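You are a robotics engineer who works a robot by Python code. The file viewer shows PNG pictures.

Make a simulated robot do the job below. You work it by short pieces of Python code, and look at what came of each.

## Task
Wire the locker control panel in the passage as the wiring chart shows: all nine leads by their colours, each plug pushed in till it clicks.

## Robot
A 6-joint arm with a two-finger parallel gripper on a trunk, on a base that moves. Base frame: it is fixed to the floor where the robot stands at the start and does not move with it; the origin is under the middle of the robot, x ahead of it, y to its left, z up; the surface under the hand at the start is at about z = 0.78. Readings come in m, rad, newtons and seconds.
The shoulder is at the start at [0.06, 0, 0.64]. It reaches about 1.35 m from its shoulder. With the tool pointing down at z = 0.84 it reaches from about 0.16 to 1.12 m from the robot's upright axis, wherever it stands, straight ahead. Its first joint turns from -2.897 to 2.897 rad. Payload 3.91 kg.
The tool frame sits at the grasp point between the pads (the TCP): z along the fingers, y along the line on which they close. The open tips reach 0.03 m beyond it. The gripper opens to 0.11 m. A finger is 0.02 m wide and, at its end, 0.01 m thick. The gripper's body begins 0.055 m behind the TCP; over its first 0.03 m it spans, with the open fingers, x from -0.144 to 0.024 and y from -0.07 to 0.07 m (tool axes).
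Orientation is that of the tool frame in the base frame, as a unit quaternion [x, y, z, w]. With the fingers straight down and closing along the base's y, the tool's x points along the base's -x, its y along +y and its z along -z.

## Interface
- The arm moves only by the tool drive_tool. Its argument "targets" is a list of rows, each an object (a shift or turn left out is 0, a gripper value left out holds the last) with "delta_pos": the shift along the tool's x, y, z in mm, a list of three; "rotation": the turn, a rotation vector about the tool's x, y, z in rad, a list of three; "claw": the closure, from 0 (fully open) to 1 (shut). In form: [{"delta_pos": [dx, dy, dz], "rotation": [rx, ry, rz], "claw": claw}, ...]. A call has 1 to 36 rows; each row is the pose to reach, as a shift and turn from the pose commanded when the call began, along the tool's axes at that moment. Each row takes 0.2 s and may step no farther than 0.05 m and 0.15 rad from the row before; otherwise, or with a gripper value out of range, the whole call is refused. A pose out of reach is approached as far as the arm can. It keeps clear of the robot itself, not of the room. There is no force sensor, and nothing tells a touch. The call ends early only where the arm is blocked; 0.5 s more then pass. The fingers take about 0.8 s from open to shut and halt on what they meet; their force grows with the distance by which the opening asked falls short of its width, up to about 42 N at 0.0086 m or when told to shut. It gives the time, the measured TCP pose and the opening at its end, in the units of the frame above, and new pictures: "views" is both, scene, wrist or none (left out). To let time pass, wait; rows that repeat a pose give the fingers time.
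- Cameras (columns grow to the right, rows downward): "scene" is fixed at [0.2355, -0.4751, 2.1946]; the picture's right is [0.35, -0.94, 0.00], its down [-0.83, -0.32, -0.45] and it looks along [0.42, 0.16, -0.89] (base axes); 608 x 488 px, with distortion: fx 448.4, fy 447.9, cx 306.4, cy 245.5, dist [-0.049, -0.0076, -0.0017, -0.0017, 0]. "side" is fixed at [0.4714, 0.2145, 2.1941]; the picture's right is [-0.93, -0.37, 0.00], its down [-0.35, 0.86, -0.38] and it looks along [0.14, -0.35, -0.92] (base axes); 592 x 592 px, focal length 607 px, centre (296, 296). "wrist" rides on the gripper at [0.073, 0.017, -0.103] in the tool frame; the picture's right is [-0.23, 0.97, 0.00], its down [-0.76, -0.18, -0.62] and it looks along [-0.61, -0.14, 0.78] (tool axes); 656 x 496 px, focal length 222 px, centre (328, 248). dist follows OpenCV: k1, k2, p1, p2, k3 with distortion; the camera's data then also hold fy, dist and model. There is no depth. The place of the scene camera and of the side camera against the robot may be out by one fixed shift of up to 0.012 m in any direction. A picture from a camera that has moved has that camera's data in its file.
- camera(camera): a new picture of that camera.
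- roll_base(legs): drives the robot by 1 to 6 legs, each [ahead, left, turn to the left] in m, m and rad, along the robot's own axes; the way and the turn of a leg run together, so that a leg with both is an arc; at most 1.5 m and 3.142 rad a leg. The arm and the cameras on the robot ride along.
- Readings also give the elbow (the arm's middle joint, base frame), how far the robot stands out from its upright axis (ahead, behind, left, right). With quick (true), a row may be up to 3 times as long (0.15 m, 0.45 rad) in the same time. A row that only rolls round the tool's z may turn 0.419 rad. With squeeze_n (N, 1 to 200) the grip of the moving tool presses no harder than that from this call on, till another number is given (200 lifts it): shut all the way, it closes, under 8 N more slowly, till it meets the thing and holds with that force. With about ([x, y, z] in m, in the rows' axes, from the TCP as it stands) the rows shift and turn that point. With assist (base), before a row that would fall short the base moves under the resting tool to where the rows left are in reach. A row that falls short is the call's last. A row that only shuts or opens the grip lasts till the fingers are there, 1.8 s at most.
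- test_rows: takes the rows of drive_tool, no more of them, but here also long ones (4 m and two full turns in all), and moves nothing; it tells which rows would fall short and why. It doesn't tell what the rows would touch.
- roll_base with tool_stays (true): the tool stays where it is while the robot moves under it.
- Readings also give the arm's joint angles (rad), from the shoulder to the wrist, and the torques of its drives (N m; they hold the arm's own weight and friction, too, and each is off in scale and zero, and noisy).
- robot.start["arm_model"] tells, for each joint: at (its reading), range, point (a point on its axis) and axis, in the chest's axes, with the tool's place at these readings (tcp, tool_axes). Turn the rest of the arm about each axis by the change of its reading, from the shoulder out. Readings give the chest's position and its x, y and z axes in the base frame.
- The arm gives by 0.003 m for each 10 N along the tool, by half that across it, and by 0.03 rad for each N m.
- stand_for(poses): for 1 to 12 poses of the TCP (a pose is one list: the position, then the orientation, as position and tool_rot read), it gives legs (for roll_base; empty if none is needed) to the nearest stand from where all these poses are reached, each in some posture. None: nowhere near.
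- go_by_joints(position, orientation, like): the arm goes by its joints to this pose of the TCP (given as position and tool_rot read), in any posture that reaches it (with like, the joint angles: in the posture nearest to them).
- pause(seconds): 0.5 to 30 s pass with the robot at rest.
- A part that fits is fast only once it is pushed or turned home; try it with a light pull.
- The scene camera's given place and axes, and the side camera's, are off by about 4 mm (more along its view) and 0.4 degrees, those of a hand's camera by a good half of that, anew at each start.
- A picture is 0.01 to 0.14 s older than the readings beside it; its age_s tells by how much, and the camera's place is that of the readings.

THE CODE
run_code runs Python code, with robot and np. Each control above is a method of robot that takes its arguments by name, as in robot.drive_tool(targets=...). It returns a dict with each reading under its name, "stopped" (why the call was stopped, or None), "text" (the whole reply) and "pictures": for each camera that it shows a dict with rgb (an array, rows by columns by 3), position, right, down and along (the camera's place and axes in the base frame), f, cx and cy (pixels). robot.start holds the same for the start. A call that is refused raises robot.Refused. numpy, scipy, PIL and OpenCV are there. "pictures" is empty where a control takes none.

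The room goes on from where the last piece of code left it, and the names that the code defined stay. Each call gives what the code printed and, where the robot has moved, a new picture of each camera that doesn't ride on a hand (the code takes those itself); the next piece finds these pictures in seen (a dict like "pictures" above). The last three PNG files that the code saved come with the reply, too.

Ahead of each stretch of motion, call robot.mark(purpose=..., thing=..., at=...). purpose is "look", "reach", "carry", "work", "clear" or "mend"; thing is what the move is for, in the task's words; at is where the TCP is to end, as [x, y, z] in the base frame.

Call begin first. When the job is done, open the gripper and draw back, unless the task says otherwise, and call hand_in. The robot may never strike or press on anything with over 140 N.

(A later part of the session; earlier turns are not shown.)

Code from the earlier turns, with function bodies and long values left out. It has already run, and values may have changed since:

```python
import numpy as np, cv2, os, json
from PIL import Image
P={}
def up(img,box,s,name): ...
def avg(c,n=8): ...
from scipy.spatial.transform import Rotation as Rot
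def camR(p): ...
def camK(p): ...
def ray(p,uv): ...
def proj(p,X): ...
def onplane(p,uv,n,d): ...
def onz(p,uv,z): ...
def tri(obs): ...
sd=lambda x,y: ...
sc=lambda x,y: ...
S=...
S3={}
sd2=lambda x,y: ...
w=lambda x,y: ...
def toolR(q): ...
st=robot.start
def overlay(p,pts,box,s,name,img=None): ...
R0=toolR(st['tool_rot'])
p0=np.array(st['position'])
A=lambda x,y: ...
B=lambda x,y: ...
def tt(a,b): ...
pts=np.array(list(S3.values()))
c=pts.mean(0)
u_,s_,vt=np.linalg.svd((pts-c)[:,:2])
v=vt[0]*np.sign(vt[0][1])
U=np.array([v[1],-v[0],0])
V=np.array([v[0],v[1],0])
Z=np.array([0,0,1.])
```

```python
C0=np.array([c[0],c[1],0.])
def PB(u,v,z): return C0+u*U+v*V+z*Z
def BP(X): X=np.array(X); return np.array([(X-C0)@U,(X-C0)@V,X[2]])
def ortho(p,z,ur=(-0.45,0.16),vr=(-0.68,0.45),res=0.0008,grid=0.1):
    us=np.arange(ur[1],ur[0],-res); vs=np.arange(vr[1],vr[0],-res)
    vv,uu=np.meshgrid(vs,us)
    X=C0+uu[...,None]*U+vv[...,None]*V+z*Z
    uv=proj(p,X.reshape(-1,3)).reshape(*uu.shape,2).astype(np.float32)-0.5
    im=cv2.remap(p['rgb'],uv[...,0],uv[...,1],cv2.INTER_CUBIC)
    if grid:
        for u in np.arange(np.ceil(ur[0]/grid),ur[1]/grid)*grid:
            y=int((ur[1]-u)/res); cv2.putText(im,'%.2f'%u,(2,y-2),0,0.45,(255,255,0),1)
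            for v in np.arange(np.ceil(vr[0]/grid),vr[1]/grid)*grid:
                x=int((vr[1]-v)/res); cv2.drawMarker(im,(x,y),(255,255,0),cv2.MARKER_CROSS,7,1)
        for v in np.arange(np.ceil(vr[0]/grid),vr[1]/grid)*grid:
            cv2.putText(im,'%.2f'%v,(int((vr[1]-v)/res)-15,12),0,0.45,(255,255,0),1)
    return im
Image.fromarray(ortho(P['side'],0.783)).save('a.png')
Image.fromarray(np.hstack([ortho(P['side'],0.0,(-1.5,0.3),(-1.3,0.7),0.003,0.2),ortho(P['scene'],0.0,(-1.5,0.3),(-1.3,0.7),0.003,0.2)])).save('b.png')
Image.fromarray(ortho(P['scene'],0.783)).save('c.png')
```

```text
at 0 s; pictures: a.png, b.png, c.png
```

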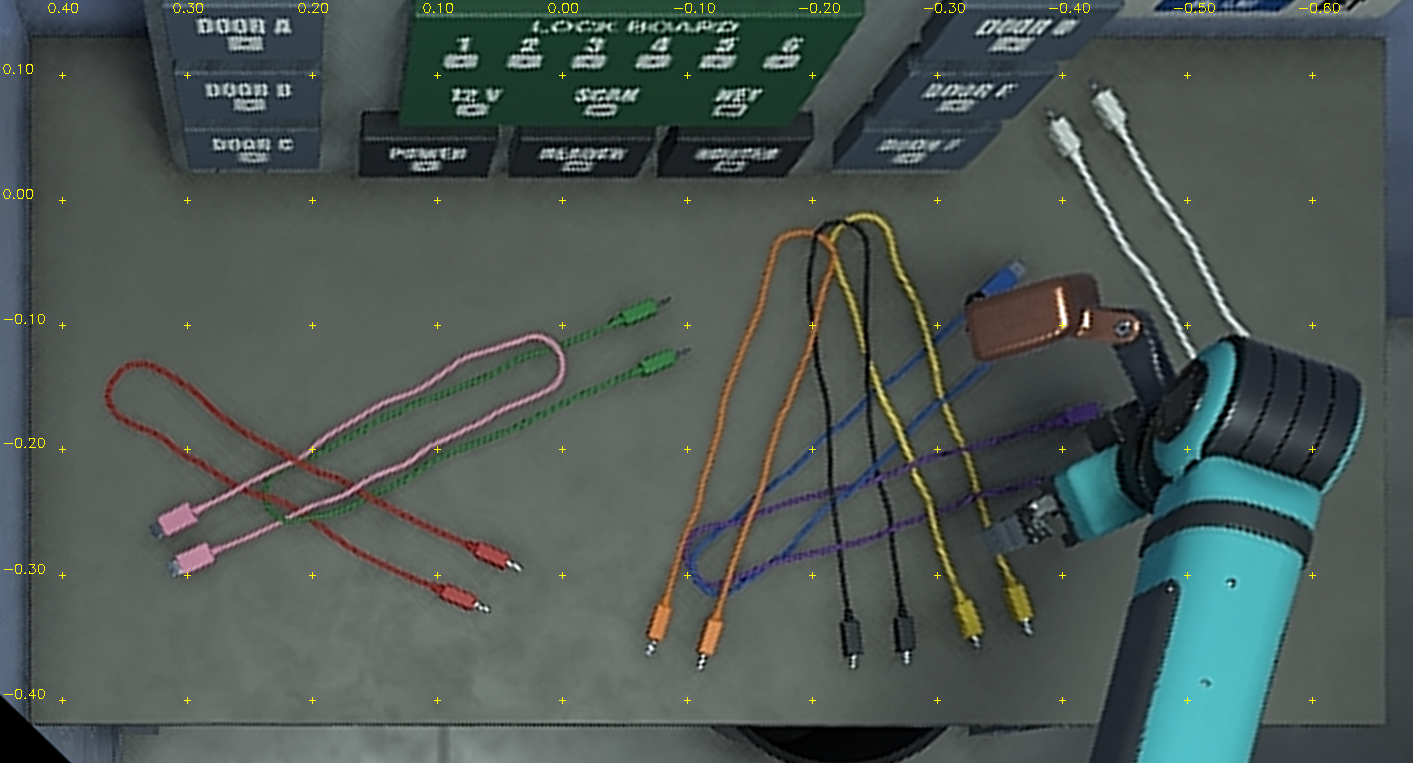

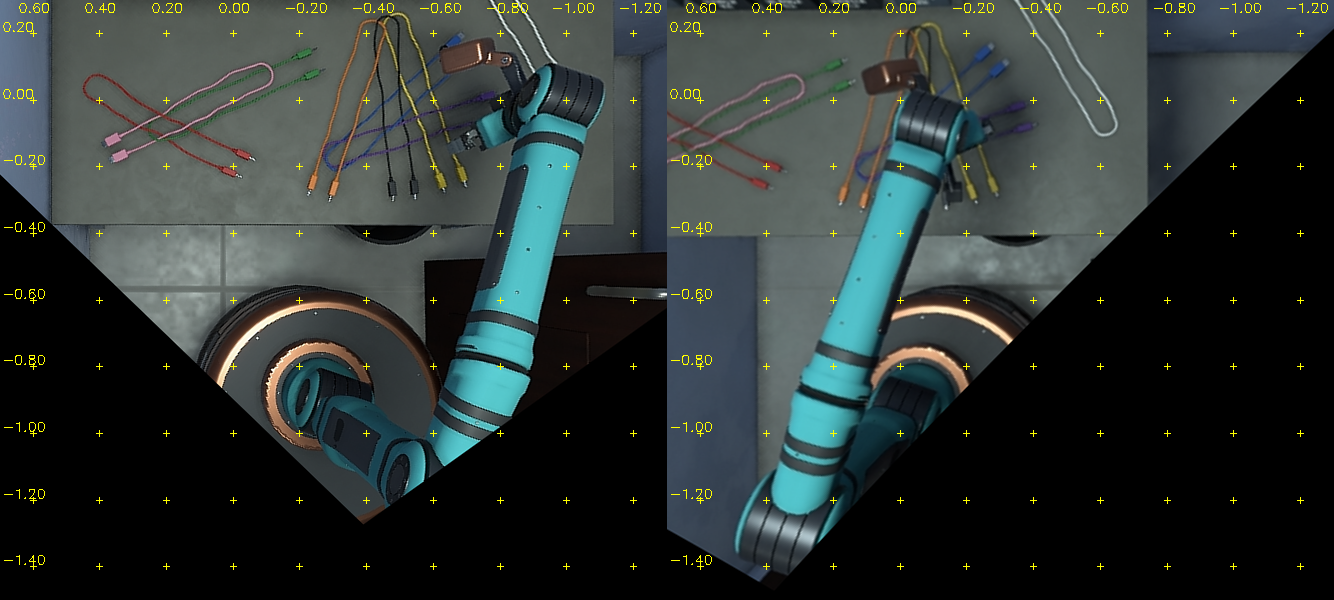

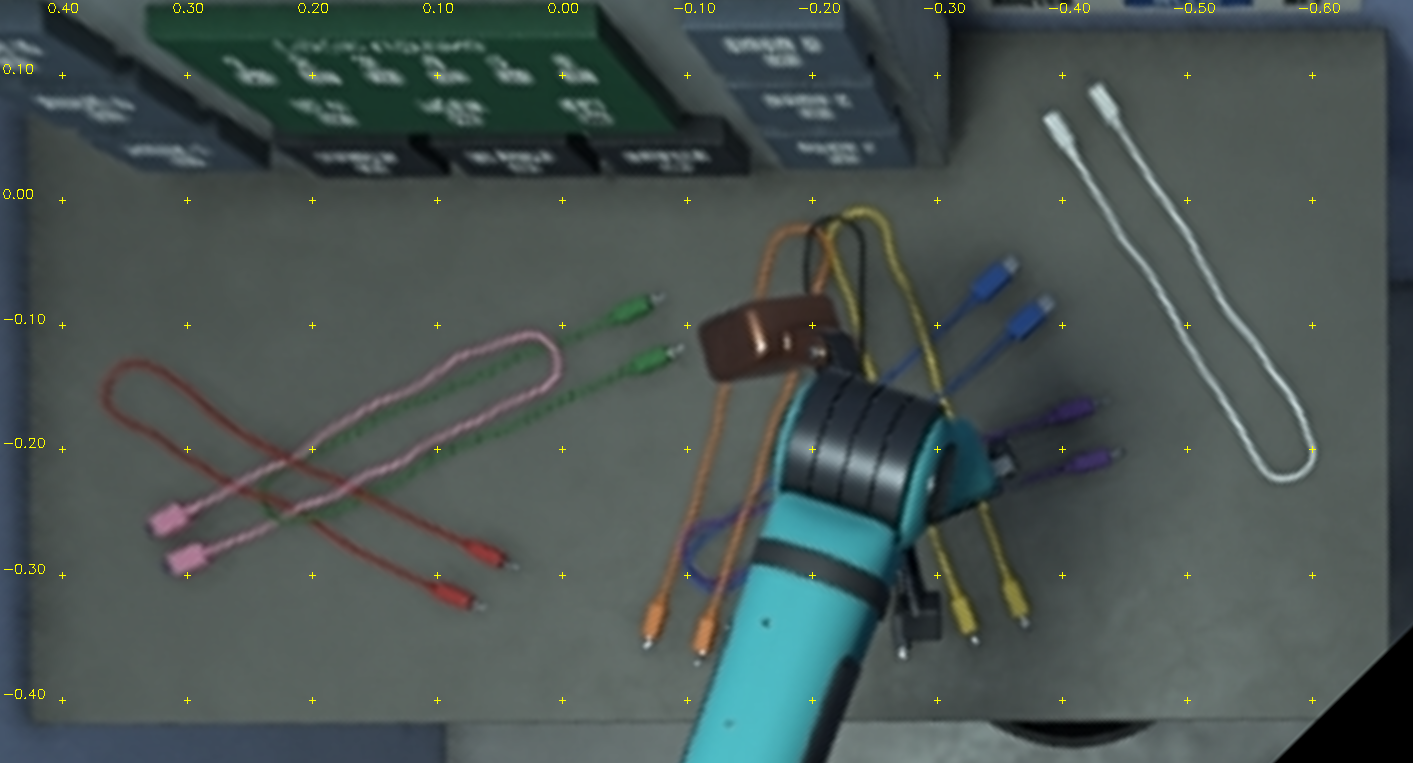

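```python
AM=robot.start['arm_model']
JA=np.array(AM['at']);JP=np.array(AM['point']);JX=np.array(AM['axis']);JR=np.array(AM['range'])
JI=[0,1,3,4,5,6]
def orth(M):
    u_,s_,vt=np.linalg.svd(M); return u_@vt
T0R=orth(np.array(AM['tool_axes']).T);T0p=np.array(AM['tcp'])
def rv(v): return Rot.from_rotvec(v).as_matrix()
def vr(R): return Rot.from_matrix(R).as_rotvec()
def fk(q,chest,full=False):
    cp,cR=chest; R=cR.copy();t=cp.copy();pts=[];axs=[]
    for n,i in enumerate(JI):
        a=JX[i]/np.linalg.norm(JX[i]); pts.append(R@JP[i]+t);axs.append(R@a)
        Ri=cv2.Rodrigues(a*(q[n]-JA[i]))[0]; t=t+R@(JP[i]-Ri@JP[i]); R=R@Ri
    if full: return R@T0p+t,R@T0R,np.array(pts),np.array(axs)
    return R@T0p+t,R@T0R
def ik(p,R,q0,chest):
    q=np.array(q0,float)
    for it in range(60):
        pp,RR,pts,axs=fk(q,chest,True)
        e=np.r_[p-pp,cv2.Rodrigues(R@RR.T)[0].ravel()]
        if np.linalg.norm(e)<1e-5: break
        J=np.vstack([np.cross(axs,pp-pts).T,axs.T])
        dq=np.linalg.solve(J.T@J+1e-6*np.eye(6),J.T@e); q+=dq*min(1,0.3/np.abs(dq).max())
    return q,np.linalg.norm(e)
def chest_of(r): return np.array(r['chest position']),orth(np.array(r['chest axes']).T)
def chest_at(u,v,h):  # base centre in the panel frame, heading against U
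    a=h+np.arctan2(U[1],U[0]); Rz=rv([0,0,a]); return PB(u,v,0)+Rz@[0.0625,0,0.6386],Rz
TH=np.radians(33)
def Rplug(h,th=None):
    th=TH if th is None else th
    f=np.cos(h)*U+np.sin(h)*V
    z=np.sin(th)*f-np.cos(th)*Z; x=np.cos(th)*f+np.sin(th)*Z
    return np.array([x,np.cross(z,x),z]).T
SK={k:np.array([0,*BP(X)[1:]]) for k,X in S3.items()}
q_start=np.array(st['joint angles'])[JI]
def ins_q(k,chest,h=0):
    R=Rplug(0); p=PB(*SK[k])-0.02*U-0.025*R[:,2]
    d=chest[1].T@(p-chest[0]); q,e=ik(p,R,[-np.arctan2(d[1],d[0]),0.2,1.5,0,0.9,3.1],chest)
    q[5]=(q[5]+np.pi)%(2*np.pi)-np.pi; return q
for name,ch in [('now',chest_of(st)),('turn-90',chest_at(-0.846,-0.179,-np.pi/2)),('right',chest_at(-0.80,-0.24,0)),('right-90',chest_at(-0.79,-0.25,-np.pi/2)),('near',chest_at(-0.78,-0.18,0))]:
    print(name,BP(ch[0]),{k:round(np.degrees(ins_q(k,ch)[5])) for k in ['D','E','F','ROUTER','NET','6','5','4','READER','A','C']})
print(np.degrees(ins_q('POWER',chest_of(st))))
print(R0.T@(P['wrist']['position']-p0), camR(P['wrist'])@R0)
up(P['side']['rgb'],(392,180,592,480),4,'a.png')
```

```text
now [-0.7892 -0.154   0.6386] {'D': 170, 'E': 169, 'F': 167, 'ROUTER': -175, 'NET': -172, '6': -175, '5': -170, '4': -166, 'READER': -159, 'A': -144, 'C': -136}
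turn-90 [-0.846  -0.2415  0.6386] {'D': 179, 'E': 179, 'F': 179, 'ROUTER': -164, 'NET': -164, '6': -167, '5': -163, '4': -159, 'READER': -151, 'A': -143, 'C': -135}
right [-0.7375 -0.24    0.6386] {'D': 179, 'E': 179, 'F': 179, 'ROUTER': -161, 'NET': -161, '6': -164, '5': -160, '4': -155, 'READER': -146, 'A': -137, 'C': -127}
right-90 [-0.79   -0.3125  0.6386] {'D': -173, 'E': -172, 'F': -171, 'ROUTER': -154, 'NET': -155, '6': -158, '5': -155, '4': -151, 'READER': -142, 'A': -137, 'C': -128}
near [-0.7175 -0.18    0.6386] {'D': 172, 'E': 171, 'F': 169, 'ROUTER': -170, 'NET': -168, '6': -171, '5': -166, '4': -161, 'READER': -152, 'A': -139, 'C': -129}
[   1.5366   12.5365   99.184   -19.4437   38.9792 -145.4013]
[ 0.0728  0.0181 -0.1045] [[-0.2271  0.9738 -0.0005]
 [-0.7623 -0.178  -0.6223]
 [-0.6062 -0.141   0.7828]]
at 0 s; pictures: a.png
```

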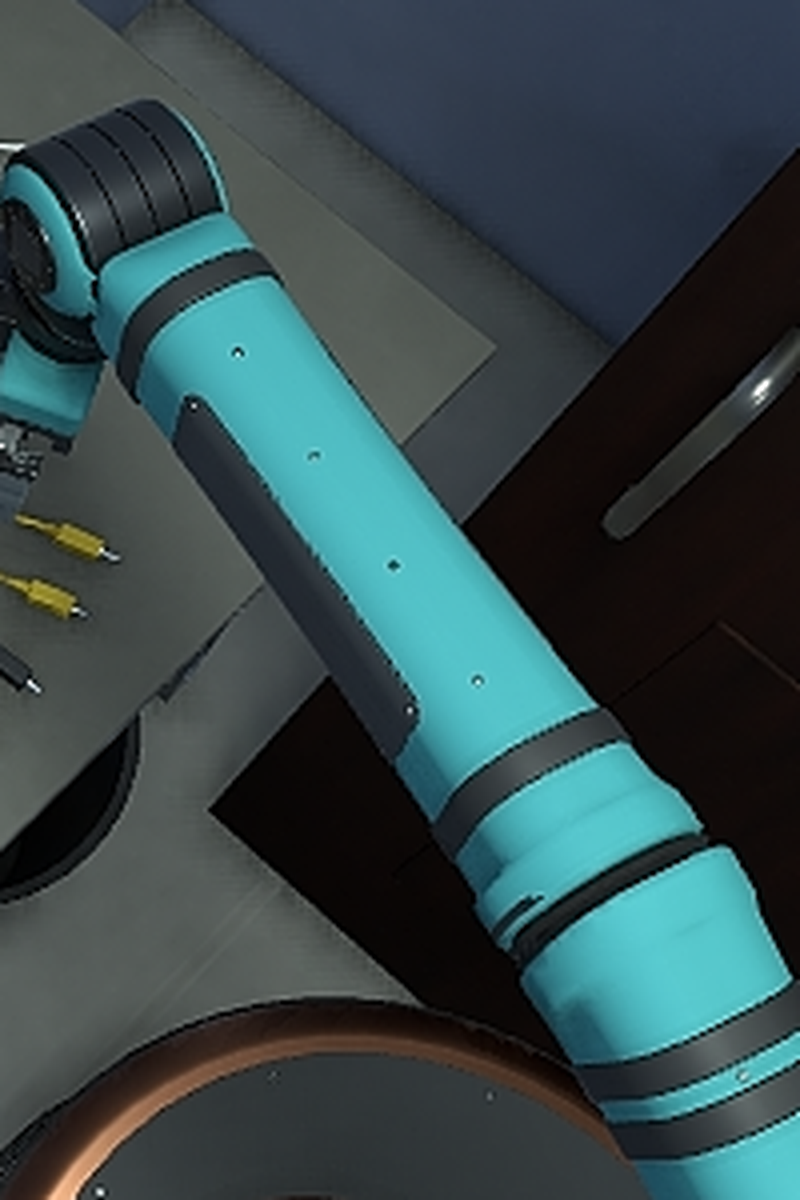

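```python
import pickle
from scipy.interpolate import BSpline, PchipInterpolator
TIP=0.03
class G: pass
G.p=p0.copy(); G.R=np.diag([-1.,1,-1]); G.r=st; G.claw=0.0; G.log=[]; G.views=[]
hU=np.arctan2(U[1],U[0])
def pose(w):
    # w = u,v,z of the middle of the finger ends, heading, tilt (rad), optional roll about the plug's axis
    R=Rplug(w[3],w[4])
    if len(w)>5: R=rv((np.cos(w[3])*U+np.sin(w[3])*V)*w[5])@R
    return PB(*w[:3])-TIP*R[:,2],R
G.w=np.array([*BP(p0+TIP*G.R[:,2]),np.pi-hU-2*np.pi,0.,0.])
assert np.allclose(pose(G.w)[1],G.R,atol=1e-6)
def W(w): return np.r_[w,0.] if len(w)==5 else np.array(w,float)
def curve(ws,n=600):
    ws=np.array([W(w) for w in ws]); k=min(len(ws)-1,2 if len(ws)<4 else 2)
    t=np.r_[[0]*k,np.linspace(0,1,len(ws)-k+1),[1]*k]
    return BSpline(t,ws,k)(np.linspace(0,1,n))
def plan(ws,vmax=0.042,wmax=0.14,v0=0.35,v1=0.25,acc=0.3,start=None):
    cv=curve([G.w if start is None else start]+list(ws)); ps=[pose(w) for w in cv]
    d=np.array([max(np.linalg.norm(a[0]-b[0])/vmax,np.linalg.norm(vr(a[1].T@b[1]))/wmax) for a,b in zip(ps[:-1],ps[1:])])+1e-9
    s=np.r_[0,np.cumsum(d)]; L=s[-1]
    for n in range(1,400):
        sp=np.minimum(1,np.minimum(v0+acc*np.arange(n),v1+acc*np.arange(n)[::-1]))
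        if sp.sum()>=L: break
    ss=np.cumsum(sp)/sp.sum()*L
    return np.array([np.interp(ss,s,cv[:,j]) for j in range(6)]).T
# hand model (tool frame) for clearance checks
def boxpts(x,y,z,n=3): return np.array([[a,b,c] for a in np.linspace(*x,n) for b in np.linspace(*y,n) for c in np.linspace(*z,n)])
cR=camR(P['wrist'])@R0; cpos=np.array([0.073,0.017,-0.103])
HAND={'copper':boxpts((-0.144,-0.095),(-0.005,0.085),(-0.14,-0.078)),'body':boxpts((-0.026,0.024),(-0.07,0.07),(-0.12,-0.055)),
 'cam':cpos+boxpts((-0.015,0.015),(-0.013,0.013),(-0.027,0.0))@cR,'wrist':boxpts((-0.045,0.045),(-0.045,0.045),(-0.25,-0.13))}
BOX={'panel':((0,0.15),(-0.31,0.31),(0.78,1.172)),'table':((-0.42,0.15),(-0.66,0.43),(0.70,0.78)),'wall':((0.14,1),(-2,2),(0,3)),'left':((-3,1),(0.43,1),(0,3)),'cab':((-2,-0.47),(-2,-0.53),(0,2.2)),'duct':((0.07,0.15),(-0.04,0.04),(1.1,2.2))}
def bdist(X,b):
    lo=np.array([i[0] for i in b]);hi=np.array([i[1] for i in b]); d=np.maximum(lo-X,X-hi)
    return np.where((d>0).any(1),np.linalg.norm(np.maximum(d,0),axis=1),d.max(1)).min()
PM=np.array([U,V,Z])
def check(rows,q=None,chest=None,verbose=True):
    q=np.array(G.r['joint angles'])[JI] if q is None else q; chest=chest_of(G.r) if chest is None else chest
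    qs=[];cl={}
    for w in rows:
        p,R=pose(w); q,e=ik(p,R,q,chest); qs.append(q)
        if e>1e-4: print('ik fail')
        parts={k:p+v@R.T for k,v in HAND.items()}
        for k,X in parts.items():
            X=(X-C0)@PM.T
            for b in BOX: cl[k,b]=min(cl.get((k,b),9),bdist(X,BOX[b]))
        pts=fk(q,chest,True)[2]; X=(np.vstack([np.linspace(pts[1],pts[2],8),np.linspace(pts[2],pts[4],10)])-C0)@PM.T
        for b in BOX: cl['arm',b]=min(cl.get(('arm',b),9),bdist(X,BOX[b])-0.065)
    qs=np.array(qs); marg=np.minimum(qs-JR[JI,0],JR[JI,1]-qs).min(0)
    if verbose: print(len(rows),'rows; q end',np.degrees(qs[-1]).round(),'margin',np.degrees(marg).round(),'min|q6|',np.degrees(np.abs(qs[:,4]).min()).round(),{k:round(v*1000) for k,v in cl.items() if v<0.04})
    return qs,marg,cl
def claw_for(wd): return float(np.clip(1-wd/0.11,0,1))
def snap(tag,n=4,cams=('wrist',)):
    out={}
    for c in cams:
        rs=[robot.camera(camera=c) for i in range(n)]
        p=dict(rs[-1]['pictures'][c]); p['rgb']=np.mean([r['pictures'][c]['rgb'].astype(float) for r in rs],0).round().astype(np.uint8)
        p.update(tag=tag,cam=c,cmd=(G.p.copy(),G.R.copy()),w=G.w.copy(),r={k:v for k,v in G.r.items() if k!='pictures'}); G.views.append(p); out[c]=p
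    return out[cams[0]] if len(cams)==1 else out
def run(rows,claw=None,**kw):
    rows=np.atleast_2d(rows); n=len(rows)
    cl=[None]*n if claw is None else (list(claw) if np.ndim(claw) else [claw]*n)
    nch=int(np.ceil(n/36)); 
    for idx in np.array_split(np.arange(n),nch):
        T=[]
        for i in idx:
            p,R=pose(rows[i]); t={'delta_pos':(G.R.T@(p-G.p)*1000).tolist(),'rotation':vr(G.R.T@R).tolist()}
            if cl[i] is not None: t['claw']=float(cl[i]); G.claw=float(cl[i])
            T.append(t)
        r=robot.drive_tool(targets=T,**kw); G.r=r; G.w=W(rows[idx[-1]]); G.p,G.R=pose(G.w)
        G.log.append((G.w.copy(),{k:v for k,v in r.items() if k!='pictures'}))
        if r['stopped']: print('STOPPED',r['stopped'],r['text']); break
    e=PM@(np.array(r['position'])-G.p)*1000; er=PM@vr(toolR(r['tool_rot'])@G.R.T)*1000
    print('t',r['t'],'err mm',e.round(1),'mrad',er.round(0),'width',r['width'],'q',np.degrees(np.array(r['joint angles'])[JI]).round())
    return r
def mark(purpose,thing,w): robot.mark(purpose=purpose,thing=thing,at=[round(float(x),4) for x in pose(W(w))[0]])
# black plugs from the start wrist picture
Cw=lambda x,y:(200+x/4,40+y/4)
for a,b in [((743,133),(722,251)),((890,154),(863,268))]:
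    f=BP(onz(P['wrist'],Cw(*a),0.79));r_=BP(onz(P['wrist'],Cw(*b),0.79)); print(f,r_,np.linalg.norm(f-r_),np.degrees(np.arctan2(*(f-r_)[[1,0]])))
Image.fromarray(ortho(P['wrist'],0.79,(-0.40,-0.25),(-0.40,-0.03),0.00028,0.02)).save('a.png')
hov=[-0.345,-0.231,0.835,np.radians(-178),TH]
rows=plan([hov]); check(rows);
```

```text
[-0.3561 -0.2778  0.79  ] [-0.3287 -0.2743  0.79  ] 0.027584297405265468 -172.69226601144914
[-0.3596 -0.2356  0.79  ] [-0.3327 -0.2313  0.79  ] 0.027190947929365456 -170.8947228905144
8 rows; q end [ 31.   2. 114.  -5.  97.  -8.] margin [122.  80.  33. 157.  18. 132.] min|q6| 83.0 {}
at 0 s; pictures: a.png
```

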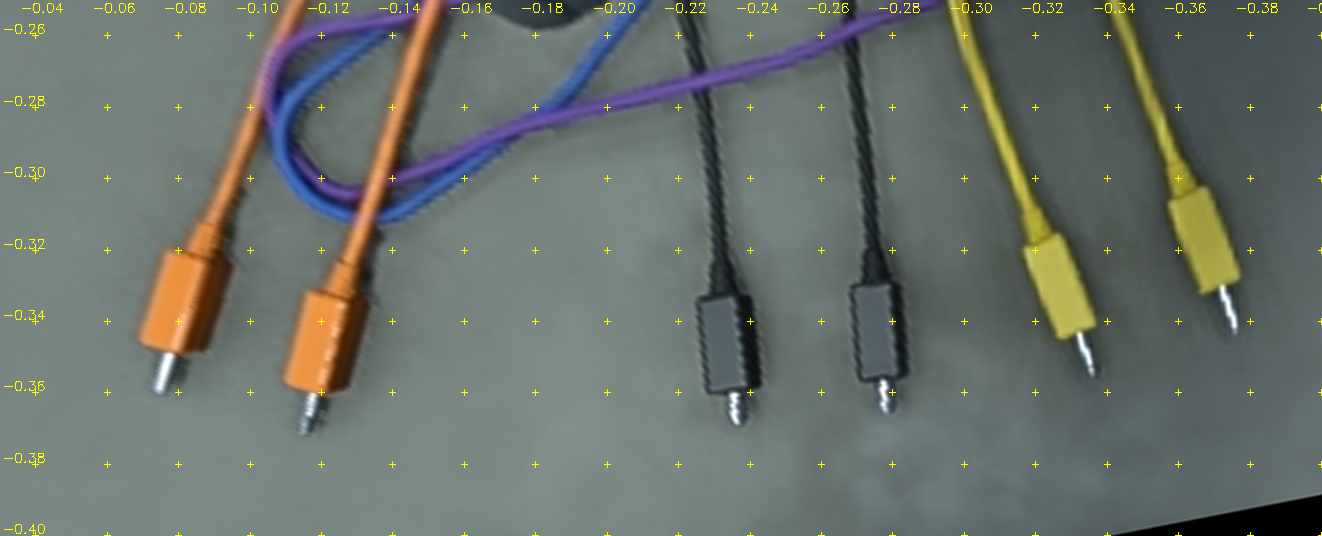

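```python
v0=snap('start',8,('wrist','scene','side'))
hov=[-0.340,-0.232,0.83,np.radians(-175),TH]
rows=plan([hov]); check(rows)
mark('reach','black lead, first plug',[-0.340,-0.232,0.787,np.radians(-175),TH])
r=run(rows,claw=np.linspace(0.15,claw_for(0.030),len(rows)))
v1=snap('hov',8,('wrist','scene','side'))
p=v1['wrist']; print(r['text']); Rr=toolR(r['tool_rot'])
print(Rr.T@(p['position']-r['position']), G.R.T@(p['position']-G.p)); print(camR(p)@Rr); print(camR(p)@G.R)
up(p['rgb'],(0,0,656,496),2,'w.png')
def handpts():
    d={'tcp':[0,0,0],'tip':[0,0,.03],'cam':cpos,'b55':[-0.144,0,-0.055],'b85':[-0.144,0,-0.085],'b85y':[-0.144,0.08,-0.085]}
    return {k:G.p+G.R@np.array(v) for k,v in d.items()}
def ovl(p,X,half,s,name,pts={}):
    uv=proj(p,X).round().astype(int); h,w_=p['rgb'].shape[:2]
    x0=int(np.clip(uv[0]-half,0,w_-2*half));y0=int(np.clip(uv[1]-half,0,h-2*half)); box=(x0,y0,x0+2*half,y0+2*half)
    overlay(p,pts,box,s,name); return box
print(ovl(v1['scene'],G.p+G.R@[-0.04,0,-0.06],70,8,'a.png',handpts()),ovl(v1['side'],G.p+G.R@[-0.04,0,-0.06],80,7,'b.png',handpts()))
```

```text
8 rows; q end [ 31.   2. 114.  -6.  96. -10.] margin [122.  80.  33. 156.  19. 132.] min|q6| 83.0 {}
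t 2.9 err mm [-1.2  1.7  1.6] mrad [ 1.  2. -2.] width 0.0297 q [ 31.   2. 114.  -6.  96. -10.]
t: 2.9
position: [0.4551, -0.259, 0.8568]
tool_rot: [0.16, 0.945, 0.048, -0.281]
width: 0.0297
joint angles: [0.536, 0.035, 0.0, 1.993, -0.106, 1.681, -0.18]
joint torques: [-1.12, -27.87, -2.15, -21.94, 0.11, 0.79, -0.05]
elbow: [0.1211, -0.0346, 1.2336]
joints allow a turn about the tool's z of: [3.142, -2.793]
robot x, y, heading: [-0.0015, -0.0028, 0.001]
stands out: [0.647, 0.305, 0.305, 0.359]
chest position: [0.0624, -0.0008, 0.6386]
chest axes: [[1.0, 0.0, -0.0027], [0.0, 1.0, 0.001], [0.0027, -0.001, 1.0]]
[ 0.0738  0.0151 -0.1033] [ 0.0753  0.0168 -0.1042]
[[-0.2274  0.9738 -0.0003]
 [-0.763  -0.1783 -0.6213]
 [-0.6051 -0.1412  0.7836]]
[[-0.2283  0.9736 -0.0012]
 [-0.7642 -0.18   -0.6193]
 [-0.6032 -0.1405  0.7851]]
(209, 277, 349, 417) (278, 241, 438, 401)
at 3 s; pictures: scene, side, w.png, a.png, b.png
```

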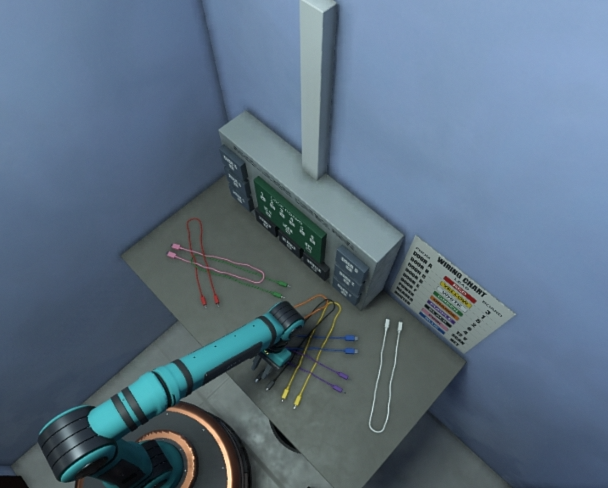

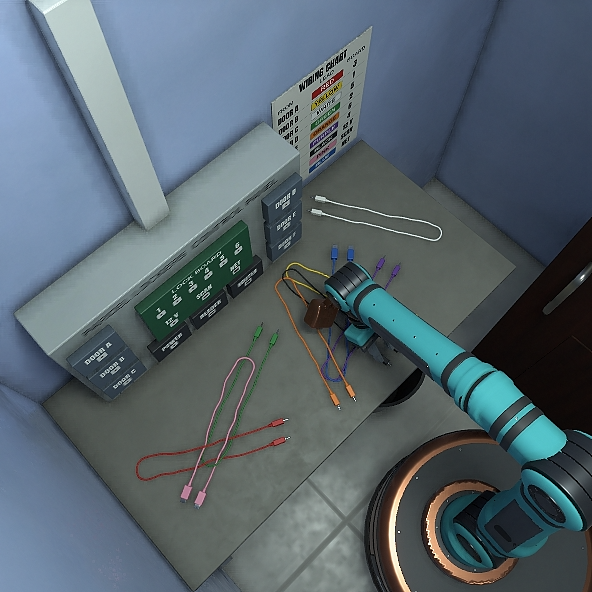

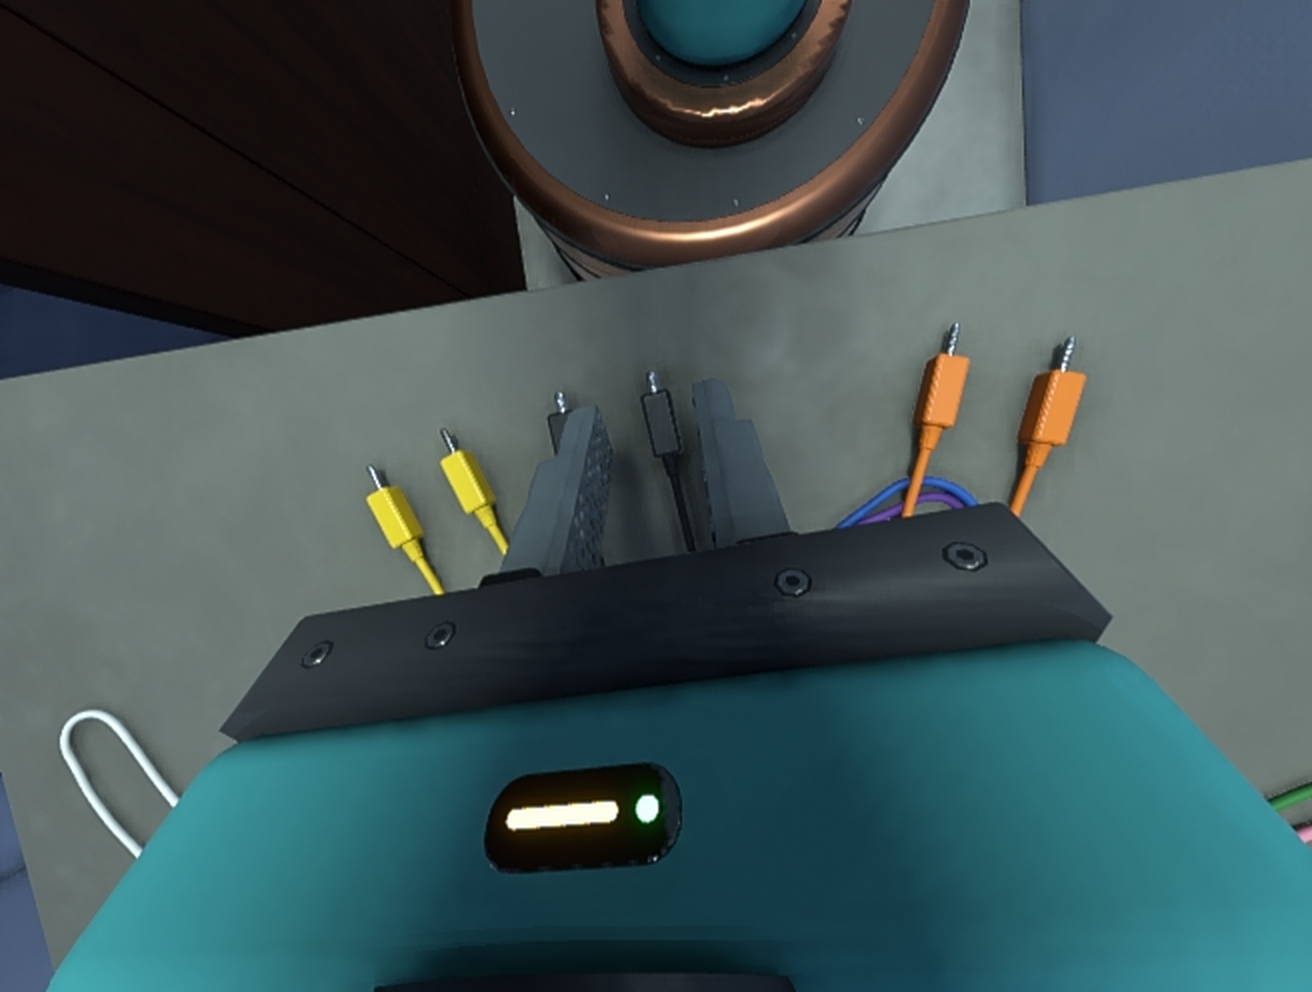

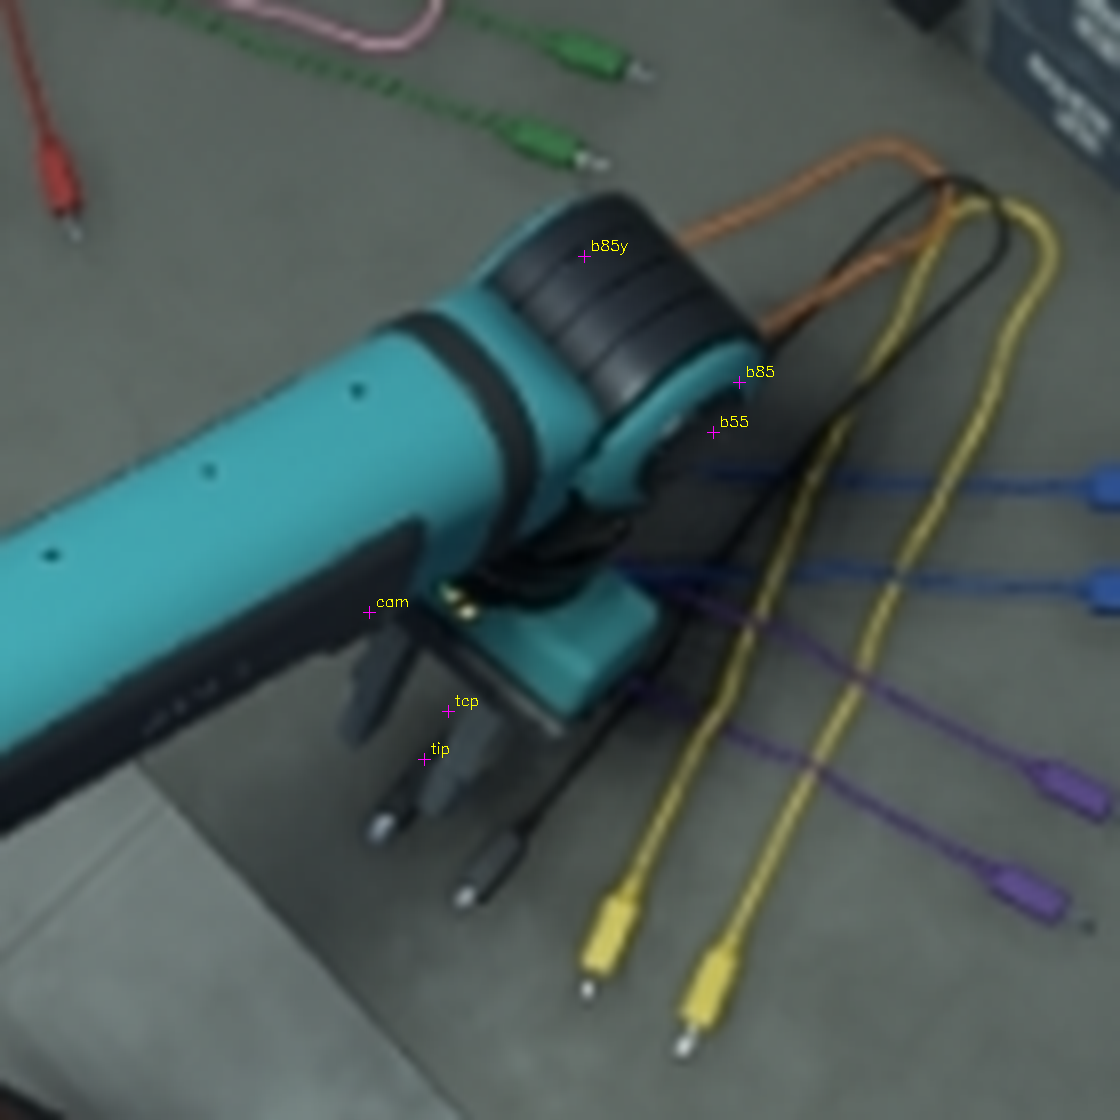

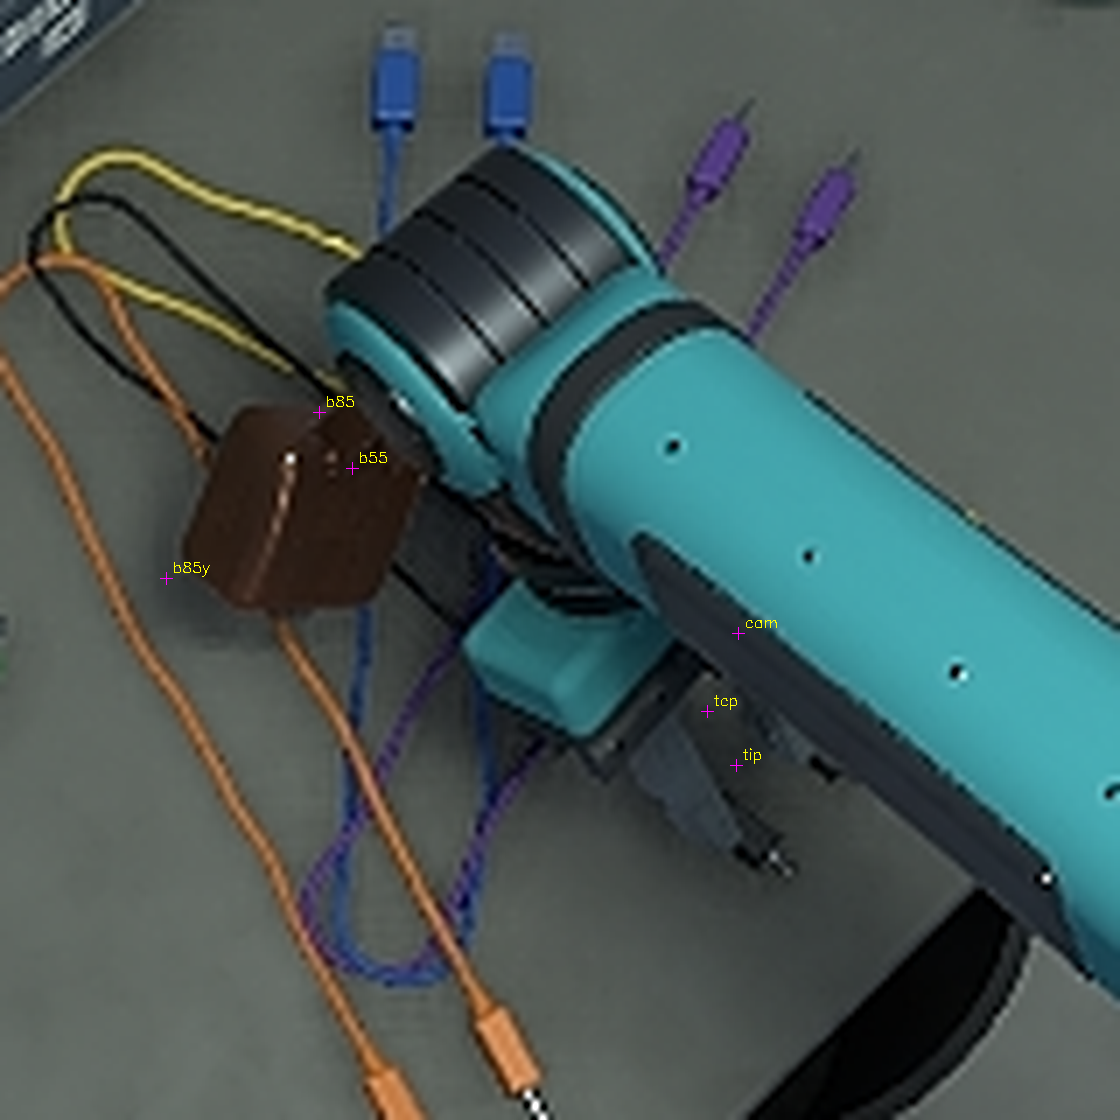

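```python
def toolcam(p):
    q=dict(p); q['position']=cpos; q['right'],q['down'],q['along']=CR; return q
CR=orth(camR(v0['wrist'])@np.diag([-1.,1,-1]))
def resample(p,O,a,b,ar,br,res,img=None):
    # picture on the plane O+s*a+t*b ; columns along a, rows along b
    ss=np.arange(ar[0],ar[1],res)+res/2; ts=np.arange(br[0],br[1],res)+res/2
    S_,T_=np.meshgrid(ss,ts); X=O+S_[...,None]*np.array(a)+T_[...,None]*np.array(b)
    if 'dist' in p: uv=proj(p,X.reshape(-1,3)).reshape(*S_.shape,2)
    else:
        c=(X-p['position'])@camR(p).T; zz=np.maximum(c[...,2:],1e-4); uv=c[...,:2]/zz*p['f']+[p['cx'],p['cy']]
    uv=uv.astype(np.float32)-0.5
    return cv2.remap(p['rgb'] if img is None else img,uv[...,0],uv[...,1],cv2.INTER_CUBIC)
def gridon(im,ar,br,res,step,sa=1,sb=1):
    im=im.copy()
    for s in np.arange(np.ceil(ar[0]/step-1e-6),ar[1]/step)*step:
        x=int(round((s-ar[0])/res-0.5)); cv2.putText(im,'%d'%round(sa*s*1000),(x-12,12),0,0.42,(255,255,0),1)
        for t in np.arange(np.ceil(br[0]/step-1e-6),br[1]/step)*step:
            y=int(round((t-br[0])/res-0.5)); cv2.drawMarker(im,(x,y),(255,0,255),cv2.MARKER_CROSS,5,1)
    for t in np.arange(np.ceil(br[0]/step-1e-6),br[1]/step)*step:
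        cv2.putText(im,'%d'%round(sb*t*1000),(1,int((t-br[0])/res)+4),0,0.42,(255,255,0),1)
    return im
def gam(im,g=0.6): return (255*(im/255.)**g).astype(np.uint8)
ims=[]
for p,y in [(v0['wrist'],-0.0549),(v0['wrist'],0.0549),(v1['wrist'],-0.01485)]:
    ar,br=(-0.025,0.025),(-0.04,0.05)
    ims.append(gridon(gam(resample(toolcam(p),np.array([0,y,0]),[1,0,0],[0,0,1],ar,br,0.00012)),ar,br,0.00012,0.01))
Image.fromarray(np.hstack(ims)).save('a.png')
up(gam(v1['wrist']['rgb'],0.8),(170,150,420,300),6,'b.png')
up(gam(v1['wrist']['rgb'],0.8),(430,150,570,270),8,'c.png')
```

```text
at 3 s; pictures: a.png, b.png, c.png
```

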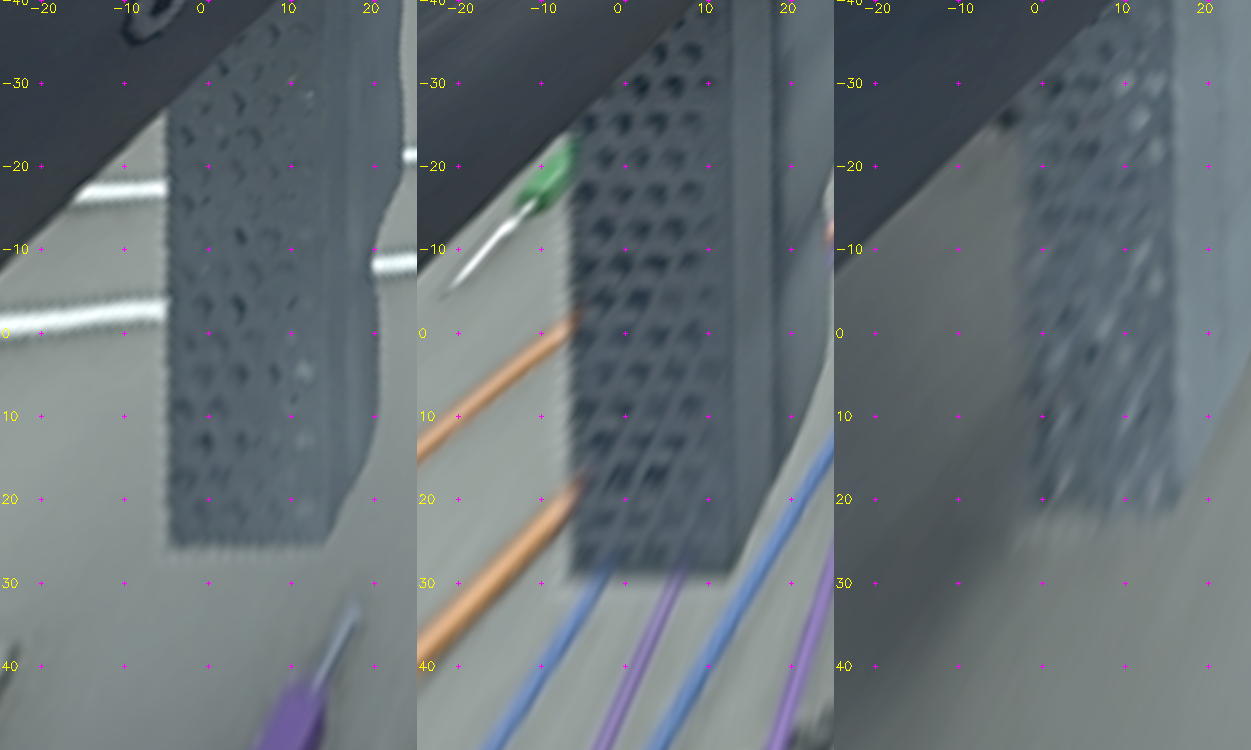

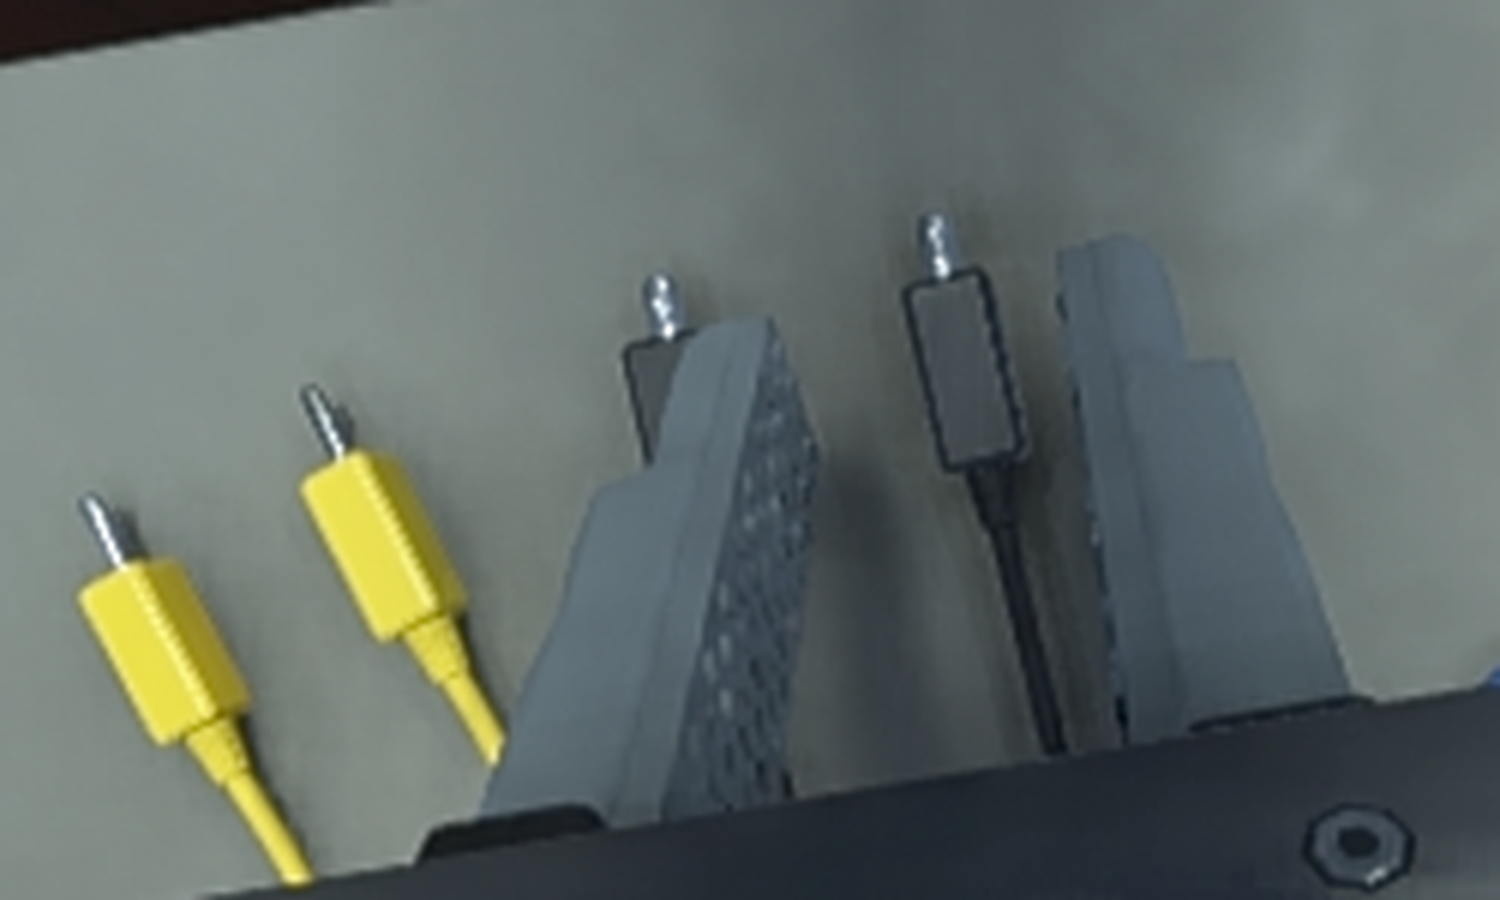

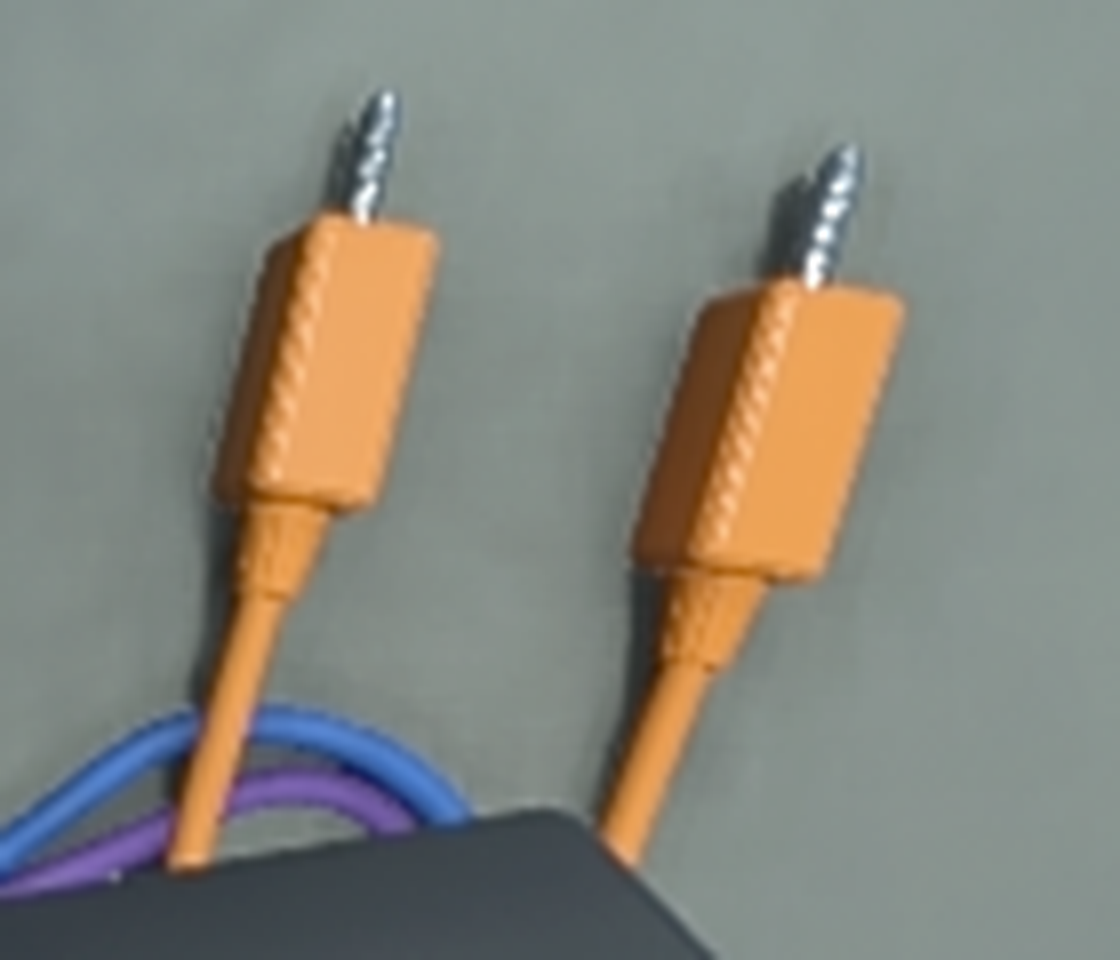

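```python
B1=lambda x,y:(170+x/6,150+y/6); C1=lambda x,y:(430+x/8,150+y/8)
m0=[Cw(*a) for a in [(385,102),(537,82),(753,87),(901,108),(1299,201),(1388,277),(424,315),(561,295),(851,300),(1160,373),(1238,432)]]
m1=[B1(85,492),B1(305,383),B1(657,272),B1(932,210),C1(390,88),C1(852,142),B1(233,782),B1(448,683),B1(1000,530),C1(265,597),C1(695,668)]
for a,b in zip(m0,m1):
    X,e=tri([(v0['wrist'],a),(v1['wrist'],b)]); print(BP(X),e)
ims=[]
for p,box in [(v0['wrist'],(215,205,265,255)),(v0['wrist'],(400,165,450,215)),(v1['wrist'],(270,190,320,240)),(v1['wrist'],(330,180,380,230))]:
    x0,y0,x1,y1=box; c_=p['rgb'][y0:y1,x0:x1].astype(float); c_=np.clip((c_-c_.min())/(c_.max()-c_.min()),0,1)**0.8*255
    ims.append(np.array(Image.fromarray(c_.astype(np.uint8)).resize((600,600),Image.BICUBIC)))
Image.fromarray(np.vstack([np.hstack(ims[:2]),np.hstack(ims[2:])])).save('a.png')
```

```text
[-0.343  -0.3761  0.7908] [0.8, 0.8]
[-0.3553 -0.3363  0.7906] [0.4, 0.4]
[-0.3653 -0.2786  0.7898] [0.6, 0.6]
[-0.369 -0.237  0.789] [0.6, 0.6]
[-0.3723 -0.1113  0.7846] [0.3, 0.3]
[-0.3614 -0.0672  0.781 ] [0.1, 0.1]
[-0.2945 -0.3589  0.7904] [0.8, 0.8]
[-0.3079 -0.3188  0.7928] [1.0, 1.0]
[-0.323  -0.2318  0.7914] [1.3, 1.3]
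[-0.3239 -0.1323  0.7996] [1.0, 1.0]
[-0.3122 -0.0888  0.7901] [1.1, 1.1]
at 3 s; pictures: a.png
```

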